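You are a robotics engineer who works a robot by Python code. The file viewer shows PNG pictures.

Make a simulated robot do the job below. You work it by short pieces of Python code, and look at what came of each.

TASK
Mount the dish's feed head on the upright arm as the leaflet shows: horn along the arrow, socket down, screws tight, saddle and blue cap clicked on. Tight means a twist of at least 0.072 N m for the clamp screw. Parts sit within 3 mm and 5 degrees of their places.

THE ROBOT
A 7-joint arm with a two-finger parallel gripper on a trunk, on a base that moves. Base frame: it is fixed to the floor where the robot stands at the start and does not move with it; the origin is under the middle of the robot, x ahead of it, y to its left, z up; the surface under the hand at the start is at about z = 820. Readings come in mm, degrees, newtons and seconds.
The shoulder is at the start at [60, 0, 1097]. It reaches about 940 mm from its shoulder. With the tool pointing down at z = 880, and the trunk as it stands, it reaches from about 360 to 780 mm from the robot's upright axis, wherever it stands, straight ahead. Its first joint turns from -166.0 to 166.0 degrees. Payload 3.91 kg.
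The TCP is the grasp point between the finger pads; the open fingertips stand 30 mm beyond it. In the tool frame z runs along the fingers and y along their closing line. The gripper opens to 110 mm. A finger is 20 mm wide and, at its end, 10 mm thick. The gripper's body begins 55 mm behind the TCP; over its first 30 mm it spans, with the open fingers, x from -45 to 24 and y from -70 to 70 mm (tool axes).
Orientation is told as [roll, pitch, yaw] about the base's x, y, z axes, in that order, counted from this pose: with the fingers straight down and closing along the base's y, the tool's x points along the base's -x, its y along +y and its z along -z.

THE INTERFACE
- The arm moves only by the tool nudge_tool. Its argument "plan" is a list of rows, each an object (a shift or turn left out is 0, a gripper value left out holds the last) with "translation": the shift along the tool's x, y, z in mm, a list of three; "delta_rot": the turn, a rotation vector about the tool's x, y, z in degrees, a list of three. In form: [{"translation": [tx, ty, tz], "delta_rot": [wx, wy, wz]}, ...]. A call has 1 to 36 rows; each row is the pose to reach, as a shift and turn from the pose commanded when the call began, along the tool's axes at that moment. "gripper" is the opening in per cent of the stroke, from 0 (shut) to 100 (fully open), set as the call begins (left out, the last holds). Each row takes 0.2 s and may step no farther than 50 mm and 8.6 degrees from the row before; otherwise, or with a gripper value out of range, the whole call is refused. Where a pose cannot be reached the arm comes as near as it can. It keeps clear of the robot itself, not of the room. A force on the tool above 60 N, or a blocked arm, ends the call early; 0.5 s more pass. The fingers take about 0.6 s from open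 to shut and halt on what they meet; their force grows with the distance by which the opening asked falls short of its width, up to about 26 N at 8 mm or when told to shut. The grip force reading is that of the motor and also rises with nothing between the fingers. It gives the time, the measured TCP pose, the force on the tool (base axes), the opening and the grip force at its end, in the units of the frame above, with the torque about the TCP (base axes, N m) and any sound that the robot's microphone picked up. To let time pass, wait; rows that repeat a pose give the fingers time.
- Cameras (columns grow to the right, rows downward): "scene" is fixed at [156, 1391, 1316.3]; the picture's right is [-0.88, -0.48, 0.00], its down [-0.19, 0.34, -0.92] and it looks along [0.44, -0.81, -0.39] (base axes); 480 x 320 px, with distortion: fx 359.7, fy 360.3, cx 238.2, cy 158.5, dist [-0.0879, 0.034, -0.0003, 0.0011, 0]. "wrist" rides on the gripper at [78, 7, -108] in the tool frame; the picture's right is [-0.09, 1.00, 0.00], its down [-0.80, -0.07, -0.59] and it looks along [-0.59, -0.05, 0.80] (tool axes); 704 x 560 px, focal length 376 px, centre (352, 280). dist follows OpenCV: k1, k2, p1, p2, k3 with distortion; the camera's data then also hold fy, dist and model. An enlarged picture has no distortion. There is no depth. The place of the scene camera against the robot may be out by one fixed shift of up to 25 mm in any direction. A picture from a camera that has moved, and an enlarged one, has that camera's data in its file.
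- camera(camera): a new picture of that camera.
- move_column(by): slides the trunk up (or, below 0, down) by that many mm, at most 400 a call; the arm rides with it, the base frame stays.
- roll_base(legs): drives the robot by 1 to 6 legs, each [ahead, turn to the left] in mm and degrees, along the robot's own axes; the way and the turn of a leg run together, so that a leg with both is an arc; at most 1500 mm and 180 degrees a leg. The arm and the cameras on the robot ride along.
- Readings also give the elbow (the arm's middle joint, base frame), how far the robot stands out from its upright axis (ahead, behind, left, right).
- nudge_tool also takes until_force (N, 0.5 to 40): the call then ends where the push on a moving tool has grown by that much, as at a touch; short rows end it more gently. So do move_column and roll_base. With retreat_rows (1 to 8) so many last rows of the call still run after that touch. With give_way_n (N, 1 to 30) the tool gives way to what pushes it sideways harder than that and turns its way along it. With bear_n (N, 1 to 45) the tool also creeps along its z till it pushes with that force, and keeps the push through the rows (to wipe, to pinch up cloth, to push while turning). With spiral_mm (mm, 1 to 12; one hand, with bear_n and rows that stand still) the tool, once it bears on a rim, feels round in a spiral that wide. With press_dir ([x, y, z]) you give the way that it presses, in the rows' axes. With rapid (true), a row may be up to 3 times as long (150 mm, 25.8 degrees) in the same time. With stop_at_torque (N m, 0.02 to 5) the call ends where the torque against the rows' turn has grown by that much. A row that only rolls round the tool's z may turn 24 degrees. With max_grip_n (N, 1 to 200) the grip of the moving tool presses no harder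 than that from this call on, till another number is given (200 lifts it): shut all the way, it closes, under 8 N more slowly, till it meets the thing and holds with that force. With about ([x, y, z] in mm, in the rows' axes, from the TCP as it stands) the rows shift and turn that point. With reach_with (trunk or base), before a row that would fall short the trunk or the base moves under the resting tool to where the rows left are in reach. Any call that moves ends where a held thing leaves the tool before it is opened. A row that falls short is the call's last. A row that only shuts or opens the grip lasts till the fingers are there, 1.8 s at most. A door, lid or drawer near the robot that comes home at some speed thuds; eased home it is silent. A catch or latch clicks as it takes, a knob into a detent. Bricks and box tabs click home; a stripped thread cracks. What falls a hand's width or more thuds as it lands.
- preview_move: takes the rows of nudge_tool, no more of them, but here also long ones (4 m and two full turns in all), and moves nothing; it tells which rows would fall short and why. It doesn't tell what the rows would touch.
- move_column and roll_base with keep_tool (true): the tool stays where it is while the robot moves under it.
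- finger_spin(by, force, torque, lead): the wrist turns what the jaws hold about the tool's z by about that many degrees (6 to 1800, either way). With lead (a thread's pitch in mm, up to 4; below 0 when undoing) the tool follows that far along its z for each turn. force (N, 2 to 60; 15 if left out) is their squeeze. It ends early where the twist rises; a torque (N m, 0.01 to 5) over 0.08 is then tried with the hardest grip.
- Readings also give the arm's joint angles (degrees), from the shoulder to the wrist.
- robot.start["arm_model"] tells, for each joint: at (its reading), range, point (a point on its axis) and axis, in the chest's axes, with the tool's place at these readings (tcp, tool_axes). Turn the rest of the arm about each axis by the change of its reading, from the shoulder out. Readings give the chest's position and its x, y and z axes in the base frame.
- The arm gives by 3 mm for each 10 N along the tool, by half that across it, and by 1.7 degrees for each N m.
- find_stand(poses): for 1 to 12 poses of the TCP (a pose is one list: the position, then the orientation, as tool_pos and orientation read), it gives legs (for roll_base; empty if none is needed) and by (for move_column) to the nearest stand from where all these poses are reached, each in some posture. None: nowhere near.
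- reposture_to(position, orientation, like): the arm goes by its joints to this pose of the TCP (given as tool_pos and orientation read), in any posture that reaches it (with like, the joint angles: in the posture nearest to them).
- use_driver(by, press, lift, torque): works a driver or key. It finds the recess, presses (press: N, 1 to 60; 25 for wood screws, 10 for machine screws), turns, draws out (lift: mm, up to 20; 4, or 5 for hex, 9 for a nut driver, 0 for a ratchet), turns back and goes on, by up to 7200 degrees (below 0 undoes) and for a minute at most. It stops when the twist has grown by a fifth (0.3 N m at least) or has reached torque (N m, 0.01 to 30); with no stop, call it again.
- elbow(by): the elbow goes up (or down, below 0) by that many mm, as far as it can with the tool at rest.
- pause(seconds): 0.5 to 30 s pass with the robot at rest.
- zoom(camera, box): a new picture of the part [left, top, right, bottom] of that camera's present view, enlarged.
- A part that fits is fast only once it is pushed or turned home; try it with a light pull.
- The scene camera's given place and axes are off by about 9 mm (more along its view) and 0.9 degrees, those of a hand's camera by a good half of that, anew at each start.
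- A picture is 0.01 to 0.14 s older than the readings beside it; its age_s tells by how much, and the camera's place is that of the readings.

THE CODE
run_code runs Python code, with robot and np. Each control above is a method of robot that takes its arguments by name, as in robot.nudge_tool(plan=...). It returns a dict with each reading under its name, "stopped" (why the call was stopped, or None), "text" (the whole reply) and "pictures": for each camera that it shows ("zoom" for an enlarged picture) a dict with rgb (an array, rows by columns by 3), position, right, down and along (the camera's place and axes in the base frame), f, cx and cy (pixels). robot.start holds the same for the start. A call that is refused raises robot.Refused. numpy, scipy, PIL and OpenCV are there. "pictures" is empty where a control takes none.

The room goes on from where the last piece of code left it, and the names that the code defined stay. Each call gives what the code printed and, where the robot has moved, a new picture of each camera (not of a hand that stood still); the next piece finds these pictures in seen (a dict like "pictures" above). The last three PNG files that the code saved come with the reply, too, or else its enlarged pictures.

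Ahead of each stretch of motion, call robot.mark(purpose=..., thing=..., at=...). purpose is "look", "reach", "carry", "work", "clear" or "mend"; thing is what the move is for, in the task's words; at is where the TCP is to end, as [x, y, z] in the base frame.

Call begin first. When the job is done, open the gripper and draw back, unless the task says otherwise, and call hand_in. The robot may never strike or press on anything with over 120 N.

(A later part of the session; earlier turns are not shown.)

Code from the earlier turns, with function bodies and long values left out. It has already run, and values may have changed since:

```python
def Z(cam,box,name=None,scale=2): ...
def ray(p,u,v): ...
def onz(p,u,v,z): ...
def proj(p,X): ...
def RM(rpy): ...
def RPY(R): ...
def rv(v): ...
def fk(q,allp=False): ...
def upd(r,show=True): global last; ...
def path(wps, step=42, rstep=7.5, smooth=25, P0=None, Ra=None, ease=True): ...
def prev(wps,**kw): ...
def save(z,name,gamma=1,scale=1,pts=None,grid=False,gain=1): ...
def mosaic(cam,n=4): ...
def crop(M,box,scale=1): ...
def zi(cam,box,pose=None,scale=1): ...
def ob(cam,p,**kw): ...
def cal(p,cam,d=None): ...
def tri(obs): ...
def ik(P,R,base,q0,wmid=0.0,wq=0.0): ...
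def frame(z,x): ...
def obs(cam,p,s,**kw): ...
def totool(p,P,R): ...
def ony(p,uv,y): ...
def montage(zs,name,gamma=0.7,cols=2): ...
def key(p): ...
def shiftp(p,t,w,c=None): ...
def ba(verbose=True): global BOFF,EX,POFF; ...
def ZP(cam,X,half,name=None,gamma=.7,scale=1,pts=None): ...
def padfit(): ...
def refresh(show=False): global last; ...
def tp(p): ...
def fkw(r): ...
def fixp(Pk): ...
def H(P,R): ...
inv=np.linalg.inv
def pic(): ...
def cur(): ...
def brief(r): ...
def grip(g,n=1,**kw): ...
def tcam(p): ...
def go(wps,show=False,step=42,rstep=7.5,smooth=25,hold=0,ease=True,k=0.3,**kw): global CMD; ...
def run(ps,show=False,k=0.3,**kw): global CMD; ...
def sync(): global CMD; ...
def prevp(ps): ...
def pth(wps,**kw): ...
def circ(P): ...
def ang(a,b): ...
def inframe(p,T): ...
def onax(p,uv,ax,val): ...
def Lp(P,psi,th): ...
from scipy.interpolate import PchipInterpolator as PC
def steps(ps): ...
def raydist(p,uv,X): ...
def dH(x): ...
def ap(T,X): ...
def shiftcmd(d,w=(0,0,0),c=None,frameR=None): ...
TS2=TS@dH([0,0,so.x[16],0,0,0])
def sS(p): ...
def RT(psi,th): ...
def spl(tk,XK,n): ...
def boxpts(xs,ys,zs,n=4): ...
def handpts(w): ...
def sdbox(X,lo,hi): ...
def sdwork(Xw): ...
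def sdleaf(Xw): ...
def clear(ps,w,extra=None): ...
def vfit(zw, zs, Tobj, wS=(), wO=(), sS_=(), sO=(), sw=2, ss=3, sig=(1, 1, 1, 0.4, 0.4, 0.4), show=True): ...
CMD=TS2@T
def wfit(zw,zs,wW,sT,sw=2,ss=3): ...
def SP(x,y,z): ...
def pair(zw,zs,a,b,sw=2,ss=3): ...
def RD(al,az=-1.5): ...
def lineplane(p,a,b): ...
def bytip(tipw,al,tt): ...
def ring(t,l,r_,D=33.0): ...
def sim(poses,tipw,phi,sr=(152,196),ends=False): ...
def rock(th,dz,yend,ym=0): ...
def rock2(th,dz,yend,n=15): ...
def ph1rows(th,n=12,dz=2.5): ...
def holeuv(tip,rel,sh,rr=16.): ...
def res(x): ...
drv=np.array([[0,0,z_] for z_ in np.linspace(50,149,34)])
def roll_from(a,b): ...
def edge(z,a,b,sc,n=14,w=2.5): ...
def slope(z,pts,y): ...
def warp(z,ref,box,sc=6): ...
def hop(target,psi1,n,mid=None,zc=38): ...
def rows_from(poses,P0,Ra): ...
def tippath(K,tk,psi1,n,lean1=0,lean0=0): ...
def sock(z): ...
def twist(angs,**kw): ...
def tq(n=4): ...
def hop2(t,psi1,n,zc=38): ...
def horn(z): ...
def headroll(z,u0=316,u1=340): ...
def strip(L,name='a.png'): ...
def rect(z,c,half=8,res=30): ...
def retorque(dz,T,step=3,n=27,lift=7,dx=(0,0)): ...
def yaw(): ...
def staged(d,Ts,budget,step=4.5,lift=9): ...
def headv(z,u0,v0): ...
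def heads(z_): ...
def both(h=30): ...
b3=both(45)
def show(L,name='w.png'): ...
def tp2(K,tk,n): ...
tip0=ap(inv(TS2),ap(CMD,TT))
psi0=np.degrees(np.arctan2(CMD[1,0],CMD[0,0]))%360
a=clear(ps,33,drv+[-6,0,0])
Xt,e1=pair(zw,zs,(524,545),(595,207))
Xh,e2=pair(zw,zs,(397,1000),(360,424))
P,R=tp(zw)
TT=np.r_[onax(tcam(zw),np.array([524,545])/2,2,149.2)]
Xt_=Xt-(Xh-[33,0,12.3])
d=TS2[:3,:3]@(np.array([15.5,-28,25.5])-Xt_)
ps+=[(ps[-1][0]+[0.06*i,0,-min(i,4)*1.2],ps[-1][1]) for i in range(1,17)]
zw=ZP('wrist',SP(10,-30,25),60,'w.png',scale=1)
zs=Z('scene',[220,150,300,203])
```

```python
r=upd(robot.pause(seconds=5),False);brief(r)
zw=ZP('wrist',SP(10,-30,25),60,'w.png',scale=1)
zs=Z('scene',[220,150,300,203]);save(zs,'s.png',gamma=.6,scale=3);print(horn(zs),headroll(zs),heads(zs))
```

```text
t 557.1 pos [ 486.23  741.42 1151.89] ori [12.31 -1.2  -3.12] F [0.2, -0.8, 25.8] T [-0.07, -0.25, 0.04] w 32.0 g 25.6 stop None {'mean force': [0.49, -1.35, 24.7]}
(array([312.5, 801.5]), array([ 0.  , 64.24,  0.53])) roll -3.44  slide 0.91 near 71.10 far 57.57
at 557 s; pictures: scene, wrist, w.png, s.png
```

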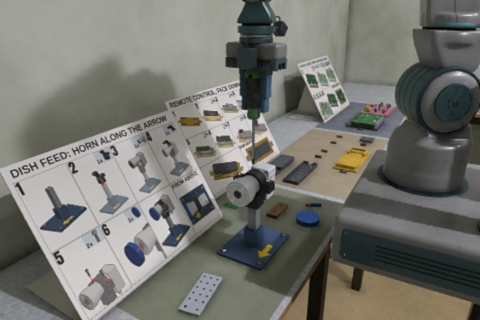

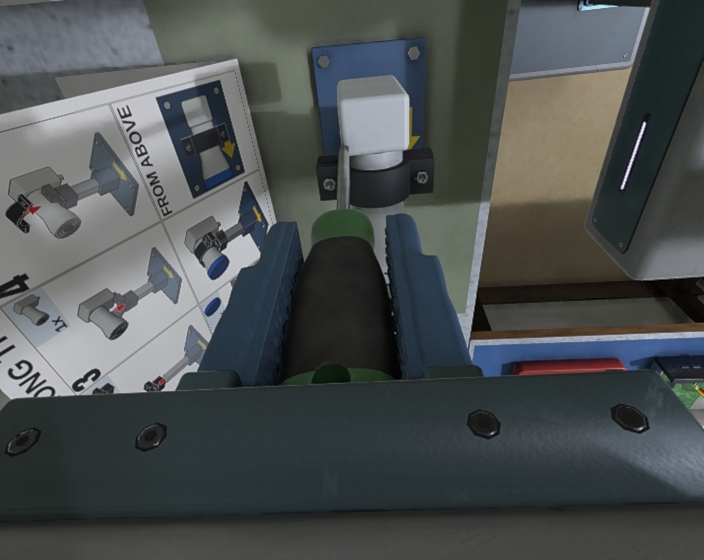

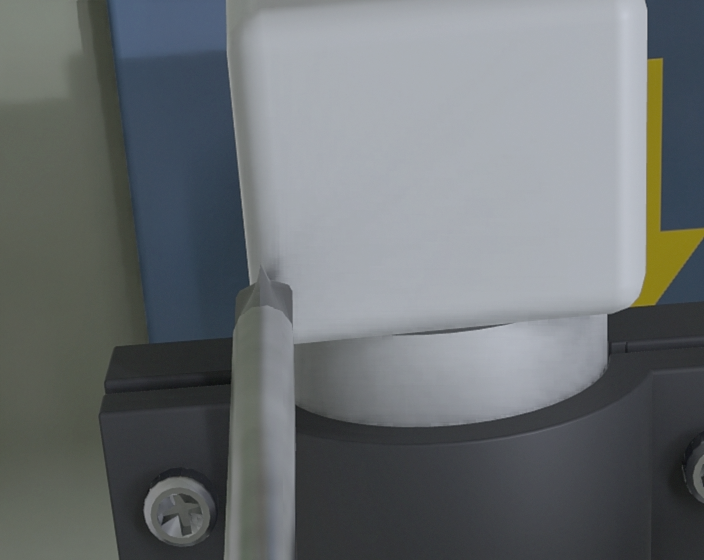

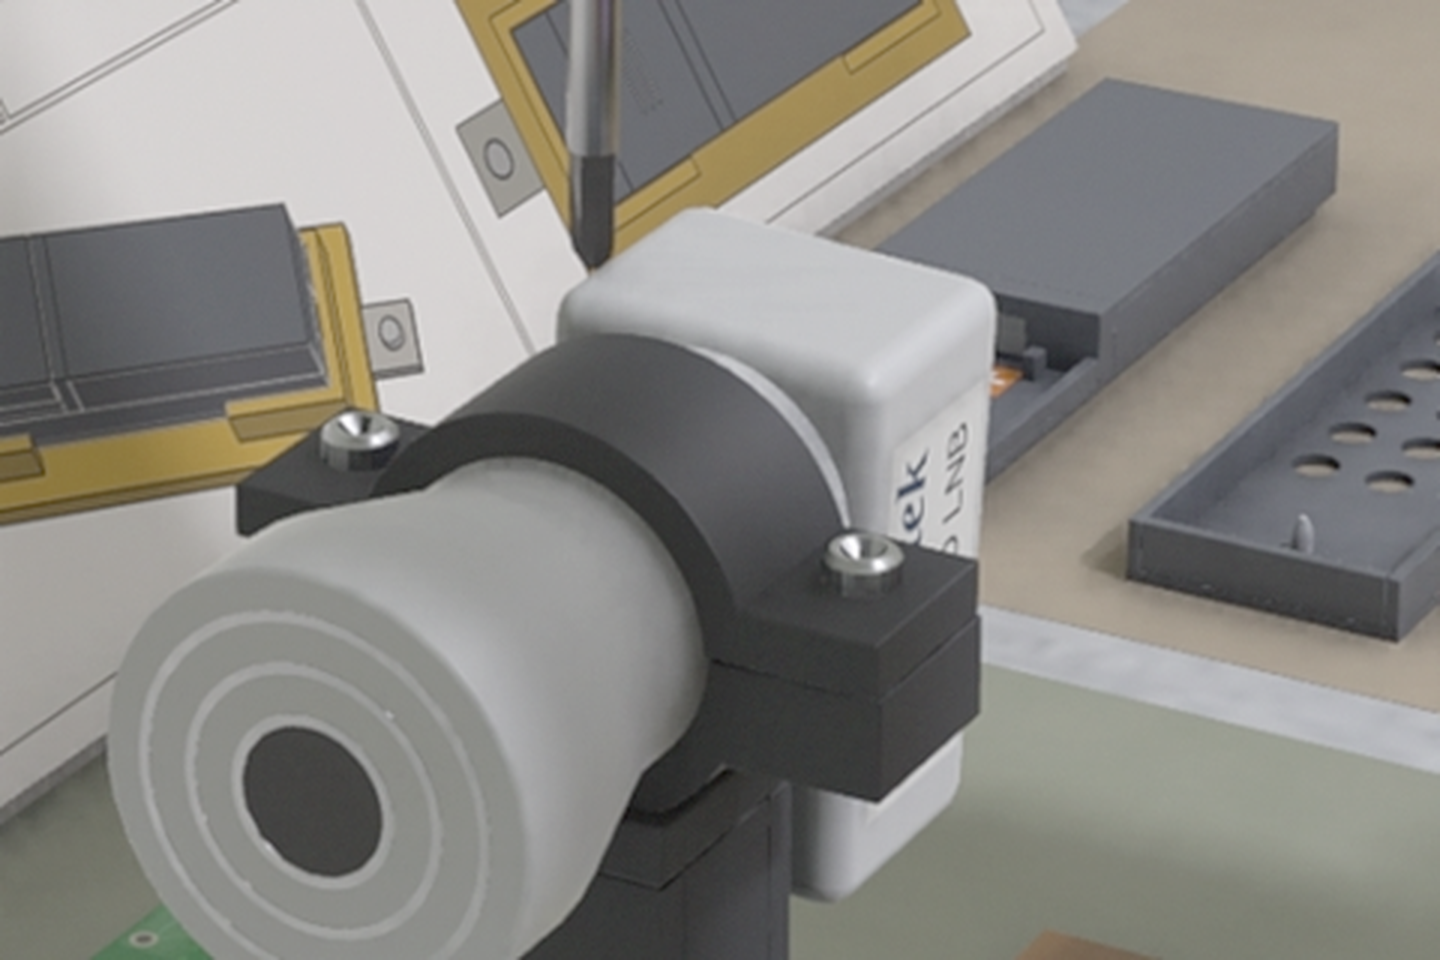

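```python
TT=np.r_[onax(tcam(zw),np.array([266,287]),2,149.2)];print(TT)
sync();CMD[2,3]-=7.4
tip0=ap(inv(TS2),ap(CMD,TT));psi0=yaw()%360;print(tip0,psi0)
ps=tp2([np.r_[tip0,psi0,-1],np.r_[tip0+[0,0,14],psi0,-1],[26,-14,31,psi0+8,-.6],[33,-1,24,281,-.5],[33,0,18,282,-.5]],[0,2.5,4.5,6.5,8],8)
print(steps(ps))
robot.mark(purpose='carry',thing='screwdriver to the far clamp screw',at=[float(v) for v in ps[-1][0]])
r=run(ps,k=1);print(ap(inv(TS2),ap(CMD,TT)))
b4=both();zw=b4[1];save(zw,'w.png',gamma=.7,scale=2)
zs=Z('scene',[220,150,300,203]);save(zs,'s.png',gamma=.6,scale=3);print(horn(zs),headroll(zs),heads(zs));show([b3,b4],'a.png')
```

```text
[ -0.67  -2.37 149.2 ]
[ 19.43 -29.65  16.7 ] 266.5434446481899
(np.float64(10.326955533608478), np.float64(4.837061880810809))
t 559.2 pos [ 502.84  770.29 1142.22] ori [12.01  0.77 12.37] F [0.4, 0.5, -0.8] T [0.0, -0.03, -0.01] w 32.0 g 25.4 stop None {}
  q [-31.7, 4.0, -12.8, 126.0, 1.3, 50.9, -85.9] elbow [222.8, 689.7, 1541.4] chest z 1166.3
[29.05 -0.65 14.33]
(array([312.5, 803. ]), array([ 0.  , 64.24,  0.35])) roll -3.76  slide 0.86 near 71.11 far 57.56
at 559 s; pictures: scene, wrist, w.png, s.png, a.png
```

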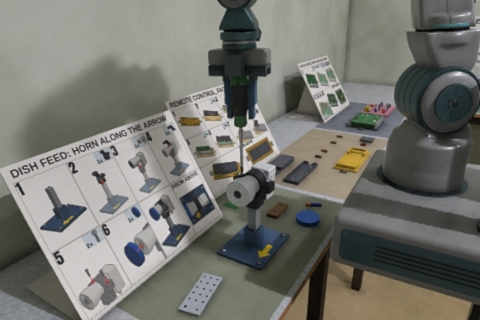

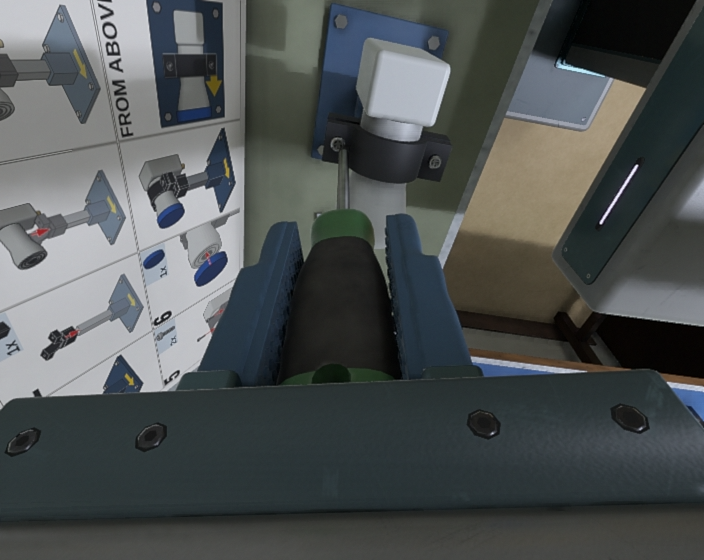

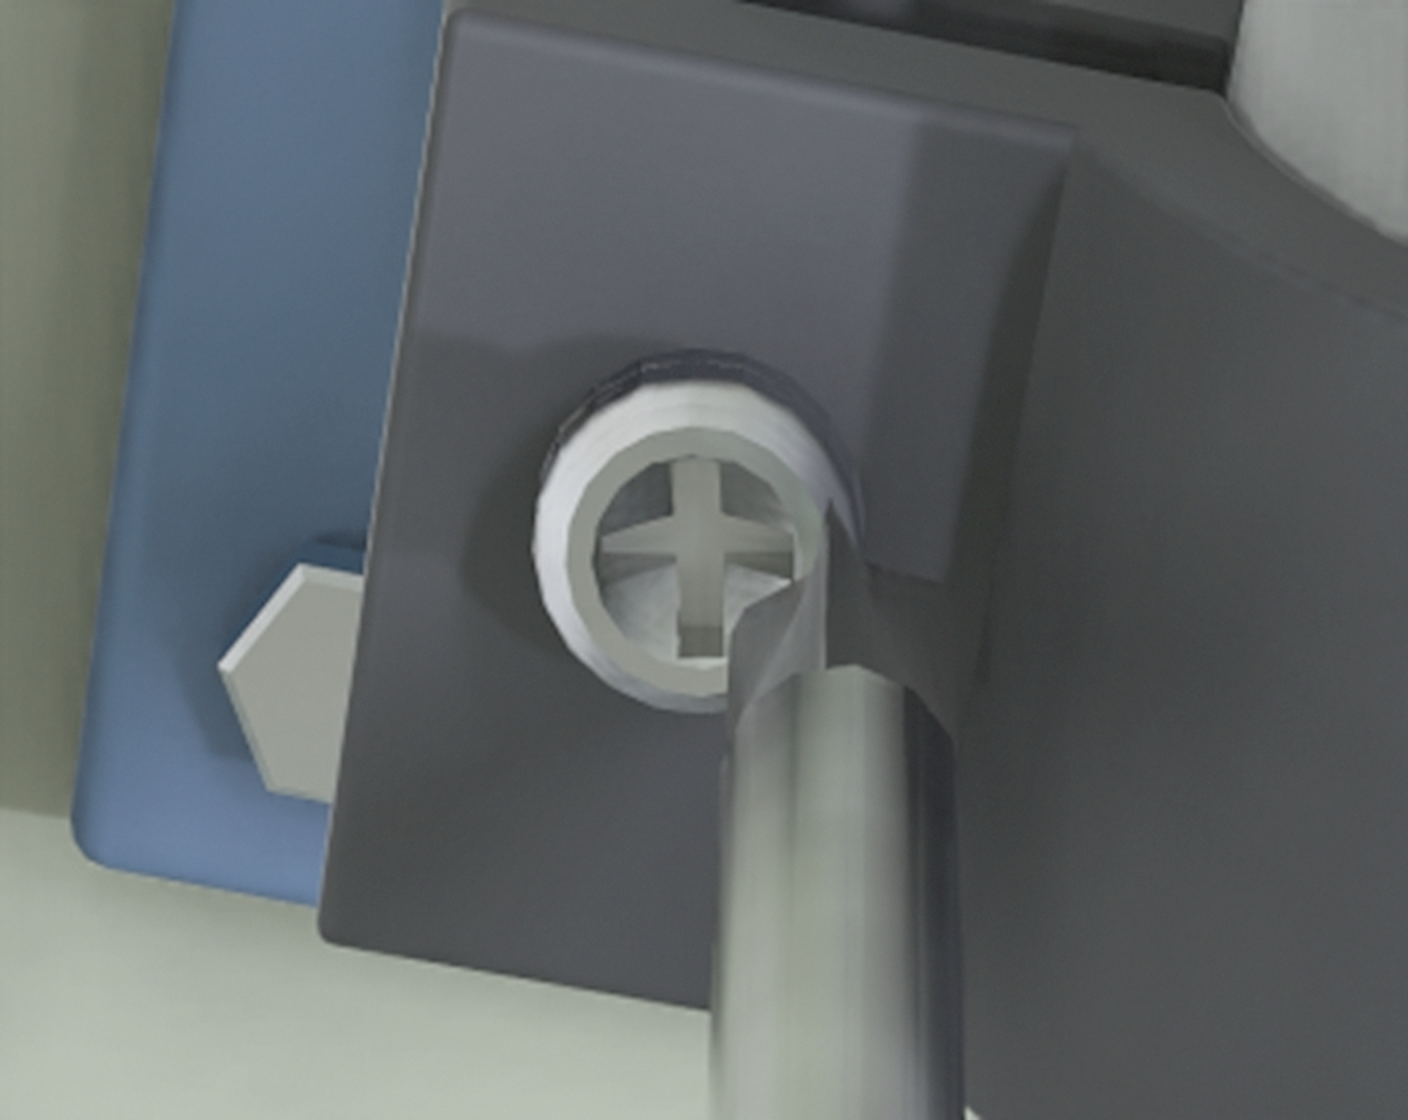

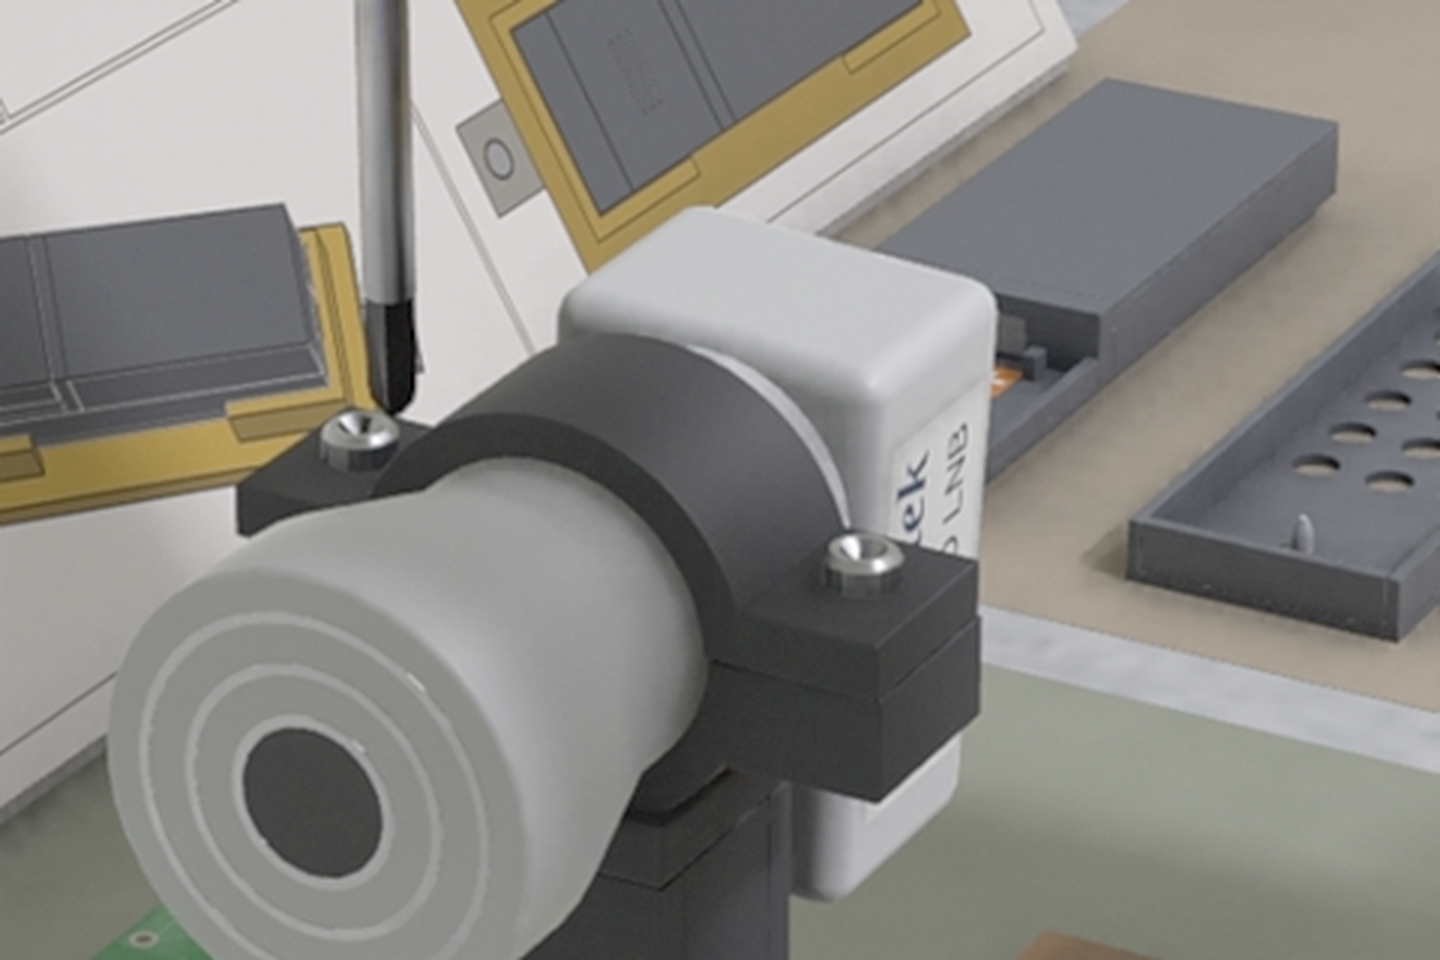

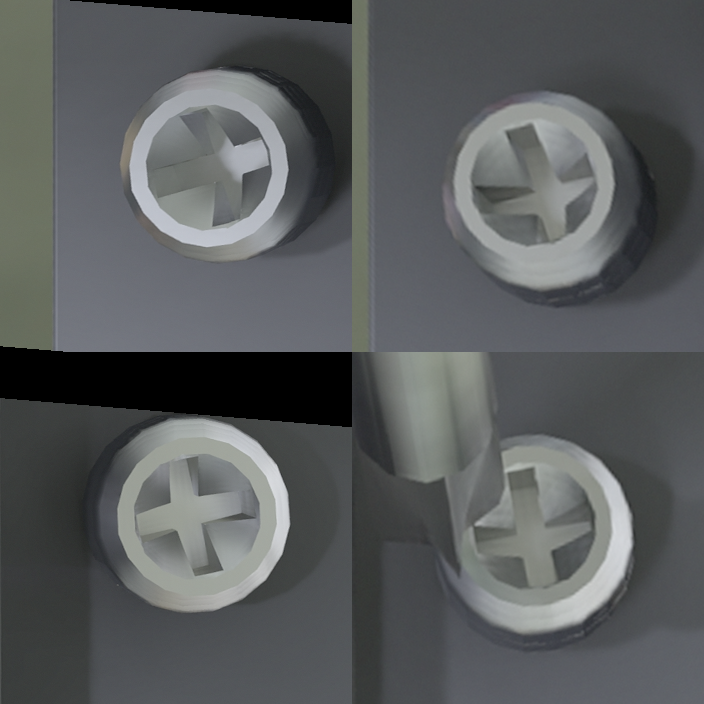

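```python
Xt,e1=pair(zw,zs,(843,594),(395,412));Xh,e2=pair(zw,zs,(697,560),(360,424));print(Xt-Xh,e1,e2)
TT=np.r_[onax(tcam(zw),np.array([843,594])/2,2,149.2)];print(TT)
d=TS2[:3,:3]@(Xh-Xt+[0,0,3]);ps=[(CMD[:3,3]+d*t,CMD[:3,:3].copy()) for t in (.5,1)]
r=run(ps,k=1)
b4=both();zw=b4[1];save(zw,'w.png',gamma=.7,scale=2)
zs=Z('scene',[220,150,300,203]);save(zs,'s.png',gamma=.6,scale=3)
```

```text
[-4.2  -0.63  2.24] [-0.15  0.25  0.08] [-0.04  0.07  0.02]
[ -0.79  -2.53 149.2 ]
t 559.9 pos [ 506.1   770.66 1143.32] ori [11.93  0.76 12.29] F [0.6, -0.5, -1.0] T [0.01, -0.02, -0.01] w 32.0 g 25.6 stop None {}
  q [-31.6, 4.4, -12.8, 125.3, 1.4, 51.2, -86.1] elbow [227.2, 689.5, 1541.1] chest z 1166.3
at 560 s; pictures: scene, wrist, w.png, s.png
```

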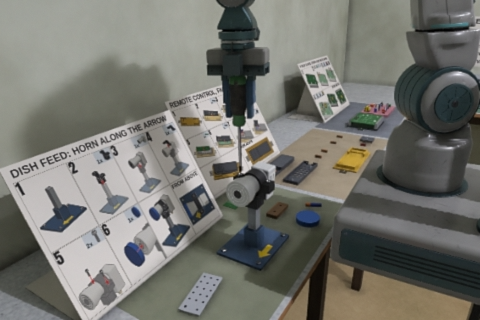

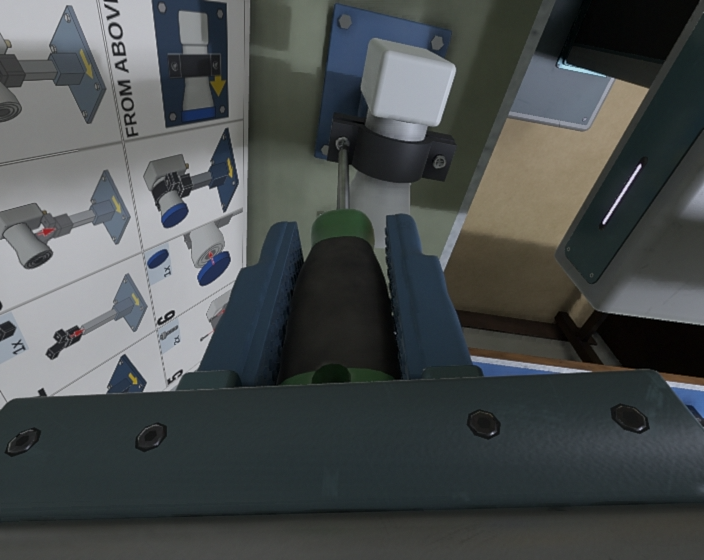

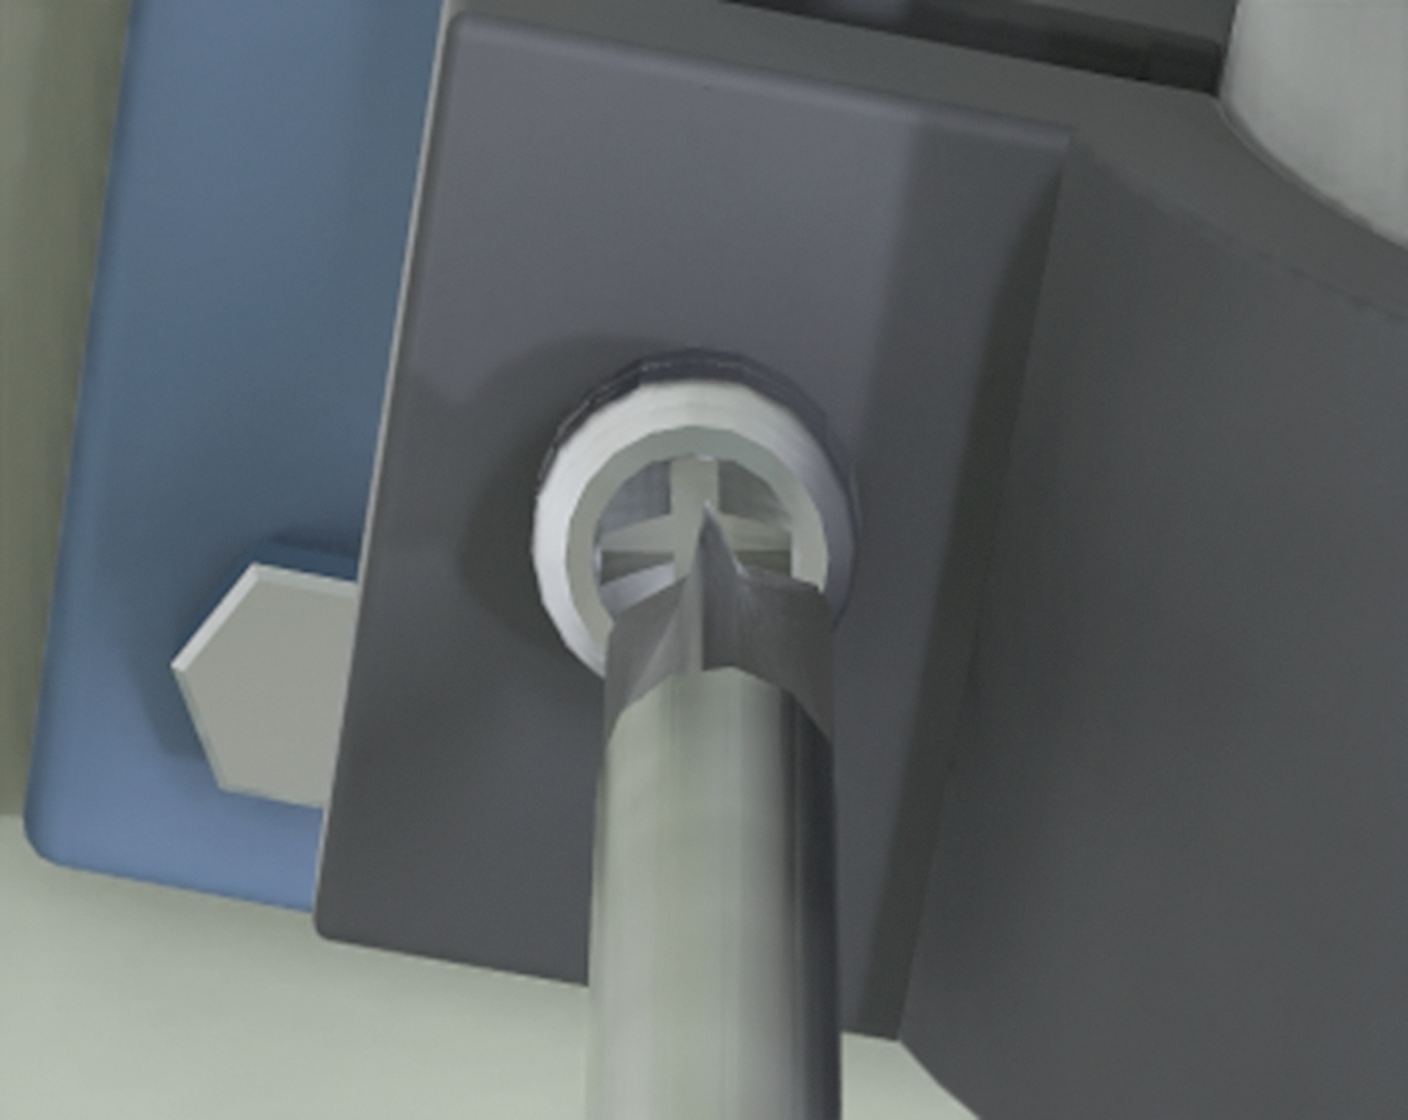

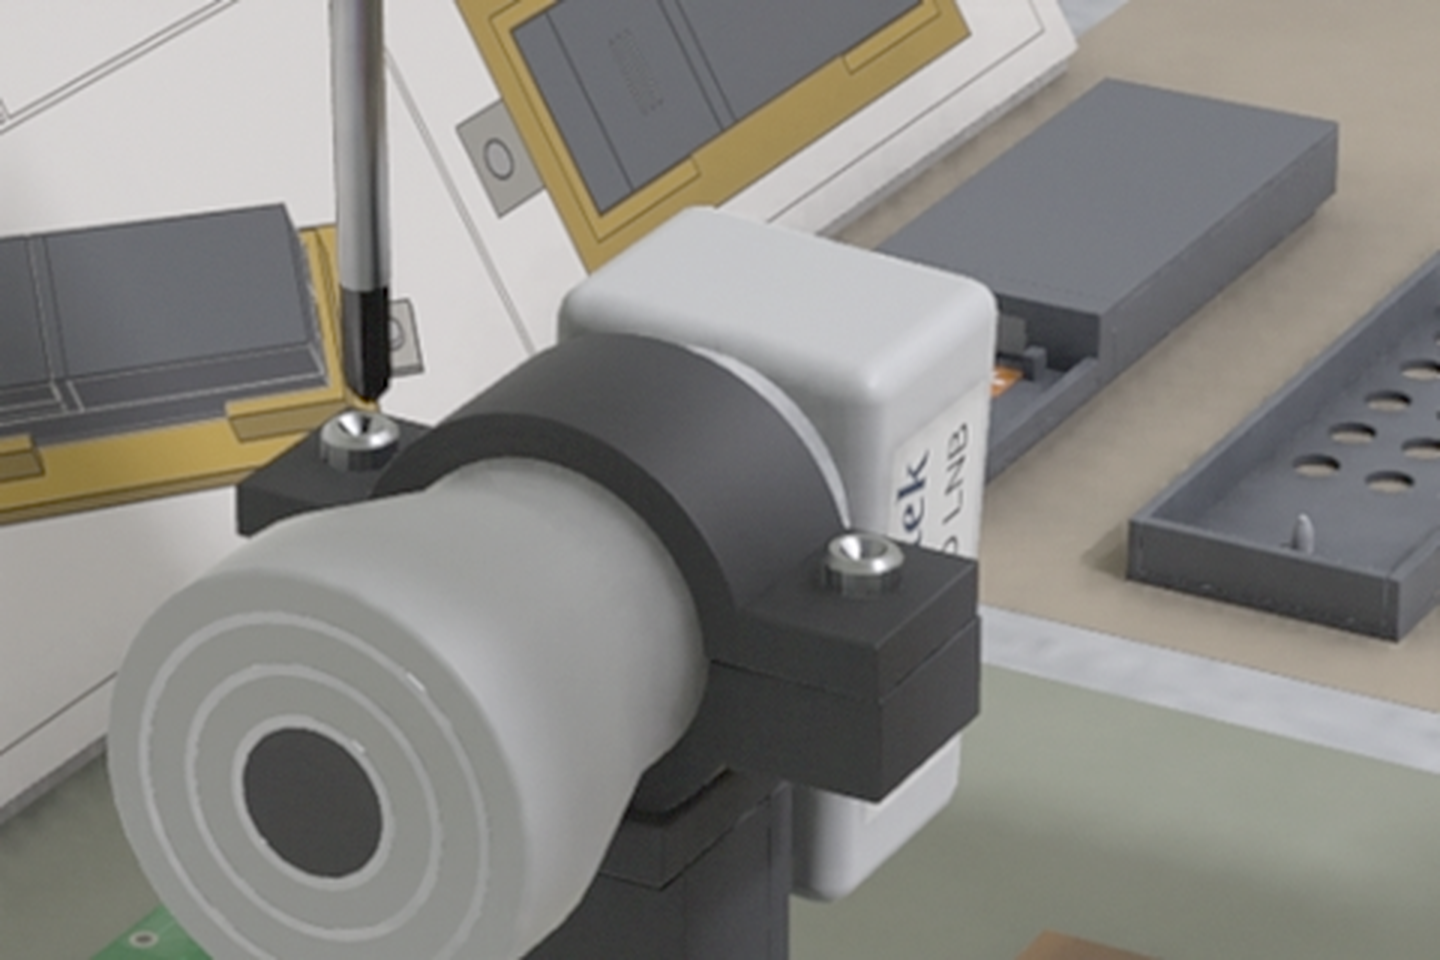

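```python
Xt,e1=pair(zw,zs,(720,598),(369,402));Xh,e2=pair(zw,zs,(697,560),(360,424));print(Xt-Xh,e1,e2)
sync();d=CMD[:3,:3].T@TS2[:3,:3]@(Xh-Xt);print(d)
robot.mark(purpose='work',thing='far clamp screw: final tightening',at=[float(v) for v in cur()[0]-[0,0,6]])
staged(d,[.09,.13],135)
b5=both()
zs=Z('scene',[220,150,300,203]);save(zs,'s.png',gamma=.6,scale=3);print(horn(zs),headroll(zs),heads(zs));show([b4,b5],'a.png')
```

```text
[-0.9  -0.15  3.  ] [-0.17  0.28  0.09] [-0.04  0.06  0.02]
[ 0.09 -0.95  2.98]
T 0.09 turned 31.7 564.2 [-0.2, -0.7, 1.2] [-0.05, 0.09, 0.03] stopped in row 12: the torque grew by the amount asked; the commanded pose is now the measured one []
T 0.13 turned 68.4 569.7 [0.1, 0.4, 0.4] [-0.02, 0.01, 0.03] stopped in row 16: the torque grew by the amount asked; the commanded pose is now the measured one []
t 570.5 pos [ 507.92  771.9  1148.53] ori [ 10.94   0.28 -84.06] F [1.1, 0.2, -0.6] T [0.03, 0.01, -0.01] w 31.5 g 25.8 stop None {}
[-35.4, 4.5, -16.9, 124.3, 2.3, 52.3, 9.5]
(array([313.4, 800.5]), array([ 0.  , 64.06,  0.57])) roll -5.37  slide -0.06 near 71.10 far 57.72
at 571 s; pictures: scene, wrist, s.png, a.png
```

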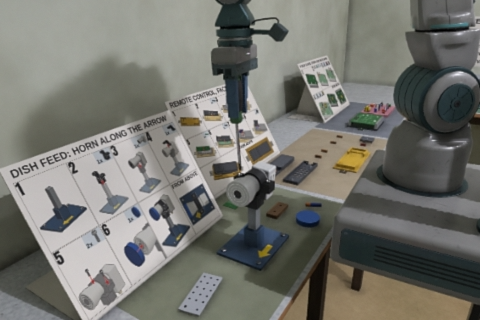

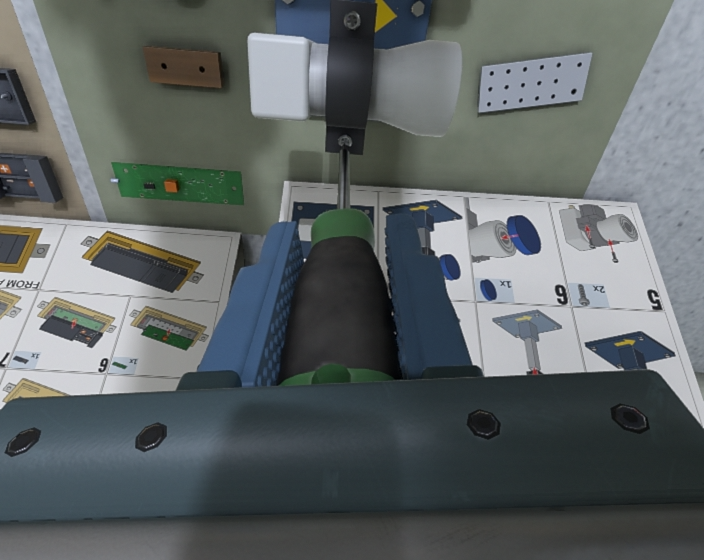

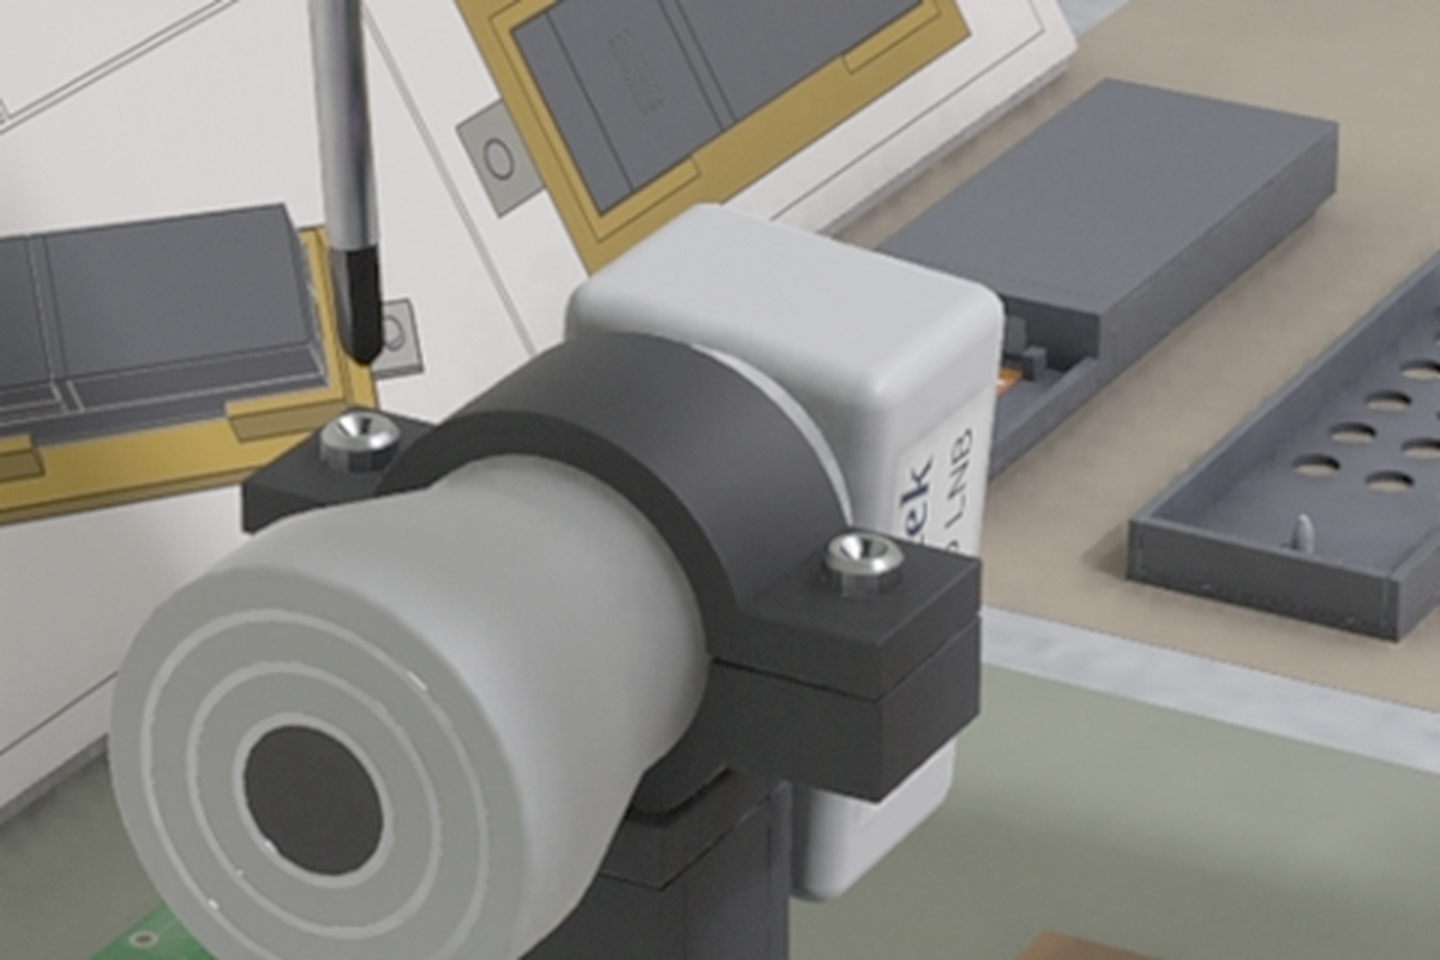

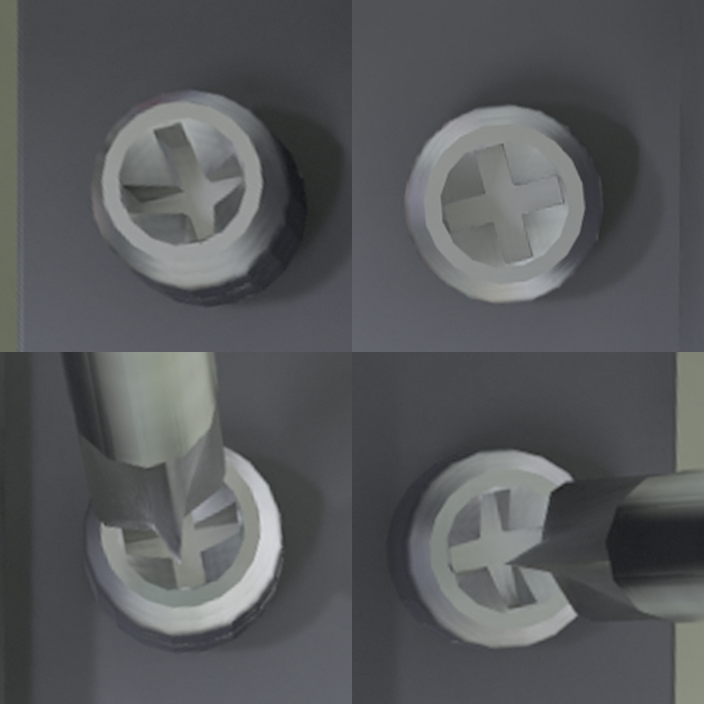

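```python
SK=zs
cw=cal(seen['wrist'],'w')
for uv in [(146,47),(220,53),(222,88),(146,83),(112,162),(243,171)]: print(onax(cw,uv,2,830))
zcap2=None
sync();FP=np.array([10,21,30.])
def pz(k): 
    R_=rv(TS2[:3,0]*k[4])@rv(TS2[:3,1]*k[5])@RT(k[3],90);return ap(TS2,k[:3])-R_@FP,R_
f0=ap(inv(TS2),ap(CMD,FP));psi0=yaw()%360;print(f0,psi0)
K=np.array([np.r_[f0,psi0,-1,0],[30,-18,142,182,-4,2],[42,-40,110,178,-9,4],[42,-45,20,176.7,-13,8],[31,-44,-41,176.7,-14,9]])
f=PC([0,2.2,4.2,7.5,11],K);ps=[pz(k) for k in f(np.linspace(0,11,14)[1:])]
print(steps(ps));a=clear(ps,33,drv);print(np.round(a[:,0]));pr=prevp(ps);print(ps[-1][0]+ps[-1][1]@TT)
hp=np.array([[x,y,z] for x in(-13,13) for y in (16,33) for z in np.arange(-55,9,3)])
Q=np.array([ap(inv(TS2),ps[-1][0]+ps[-1][1]@p_) for p_ in hp]);print('finger y at lug height',Q[(Q[:,2]<12)][:,1].max(), Q[(Q[:,2]<28)][:,1].max())
```

```text
[467.14 580.06 830.  ]
[470.7  648.91 830.  ]
[500.73 645.32 830.  ]
[497.68 570.91 830.  ]
[577.48 509.38 830.  ]
[584.9  653.56 830.  ]
[ 20.35  19.85 140.18] 185.60114607329143
(np.float64(25.17986954268883), np.float64(3.2615740765455734))
clearance work/leaflet/table [  9.   102.5    7.19] [12 10 12]
[13. 15. 17. 24. 29. 30. 29. 23. 20. 19. 16. 13.  9.]
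13 every row is in reach
[491.39 676.41 827.49]
finger y at lug height -18.659284139292936 -14.799188867012276
at 571 s; pictures: scene, wrist
```

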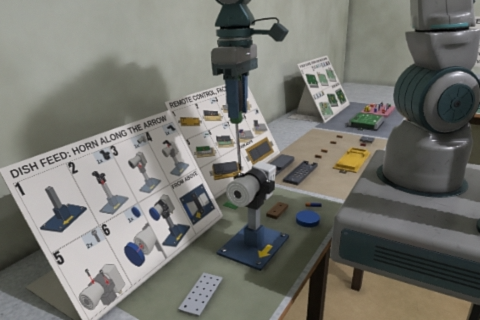

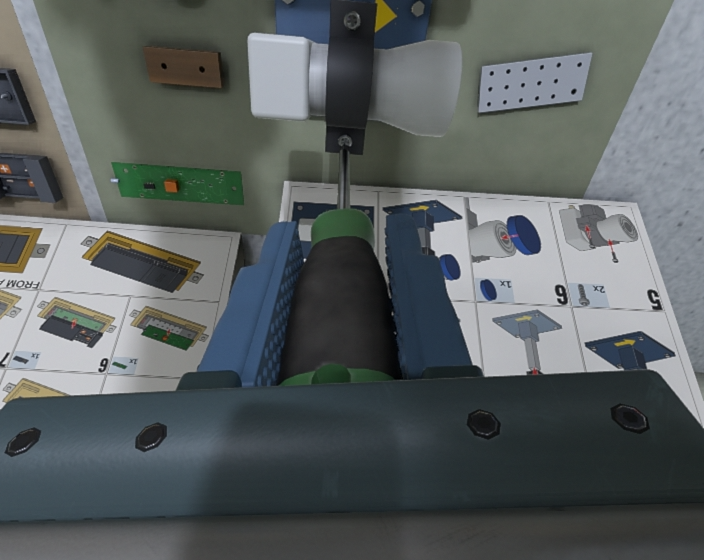

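```python
robot.mark(purpose='mend',thing='feed head: turn it back to socket straight down',at=[float(v) for v in ps[-1][0]])
r=run(ps,k=1);print(ap(inv(TS2),ap(CMD,FP)))
zs=Z('scene',[220,150,300,203]);print(horn(zs),headroll(zs),heads(zs))
z2=Z('scene',[200,140,320,240]);save(z2,'s.png',gamma=.6,scale=3)
```

```text
t 573.6 pos [518.84 715.54 968.41] ori [  2.65 -14.13 -92.67] F [0.0, 0.4, -0.9] T [-0.01, -0.01, -0.01] w 31.5 g 25.7 stop None {}
  q [-30.9, 32.3, -17.3, 125.9, -2.7, 36.0, 19.7] elbow [375.1, 767.1, 1467.5] chest z 1166.3
[ 33.41 -41.62 -42.53]
(array([313.4, 800.4]), array([ 0.  , 64.06,  0.57])) roll -5.37  slide -0.07 near 71.10 far 57.73
at 574 s; pictures: scene, wrist, s.png
```

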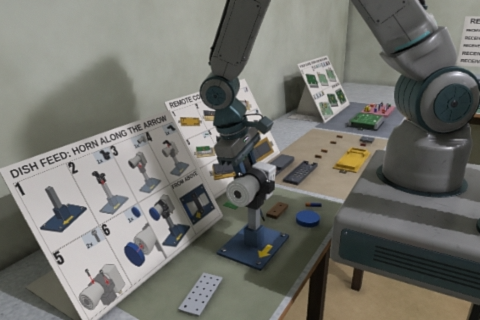

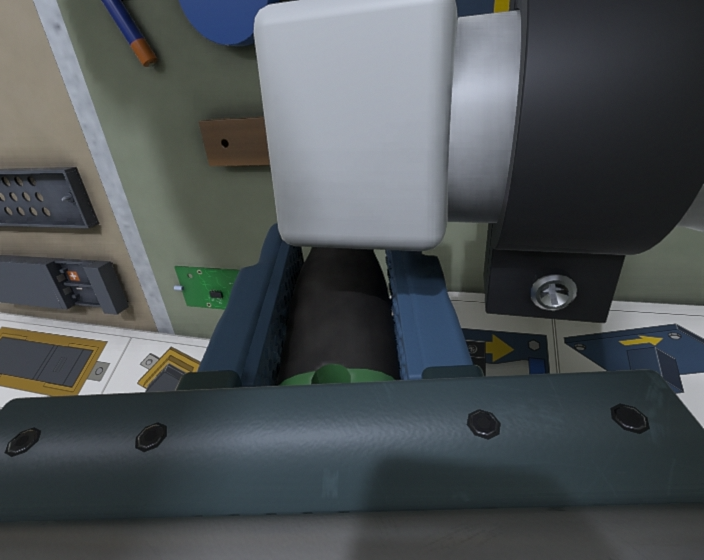

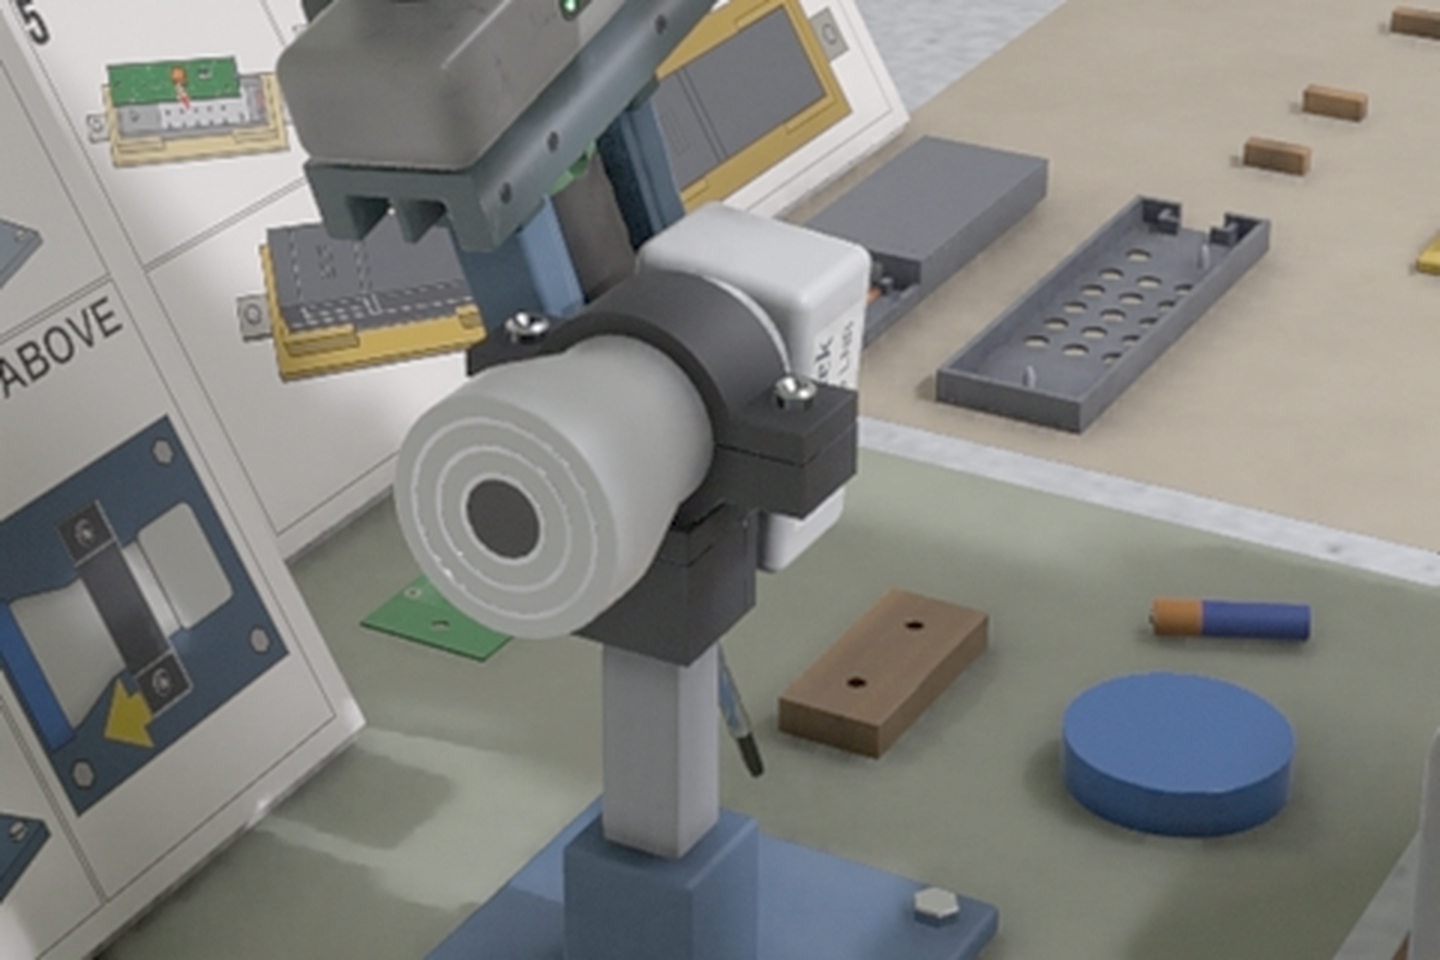

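```python
ps=[(CMD[:3,3]+TS2[:3,:3]@np.array([-s_,-min(2,s_*.5),min(1.5,s_*.4)]),CMD[:3,:3].copy()) for s_ in np.r_[3,6,8,9.3,np.linspace(10.2,13.5,9)]]
r=run(ps,until_force=22,k=0);print(ap(inv(TS2),ap(H(*cur()),FP)))
zs=Z('scene',[220,150,300,203]);save(zs,'s.png',gamma=.6,scale=3);print(horn(zs),headroll(zs),heads(zs))
```

```text
t 576.3 pos [508.08 712.57 969.86] ori [  3.67 -14.16 -93.05] F [8.7, -2.8, -3.7] T [-0.14, -0.36, -0.08] w 31.5 g 25.2 stop None {}
  q [-31.9, 30.8, -17.9, 128.4, -3.4, 34.0, 20.8] elbow [367.7, 768.1, 1473.2] chest z 1165.1
[ 23.43 -45.18 -41.33]
(array([308.5, 801.6]), array([ 0.  , 65.05,  0.88])) roll -3.99  slide -0.61 near 71.13 far 57.78
at 576 s; pictures: scene, wrist, s.png
```

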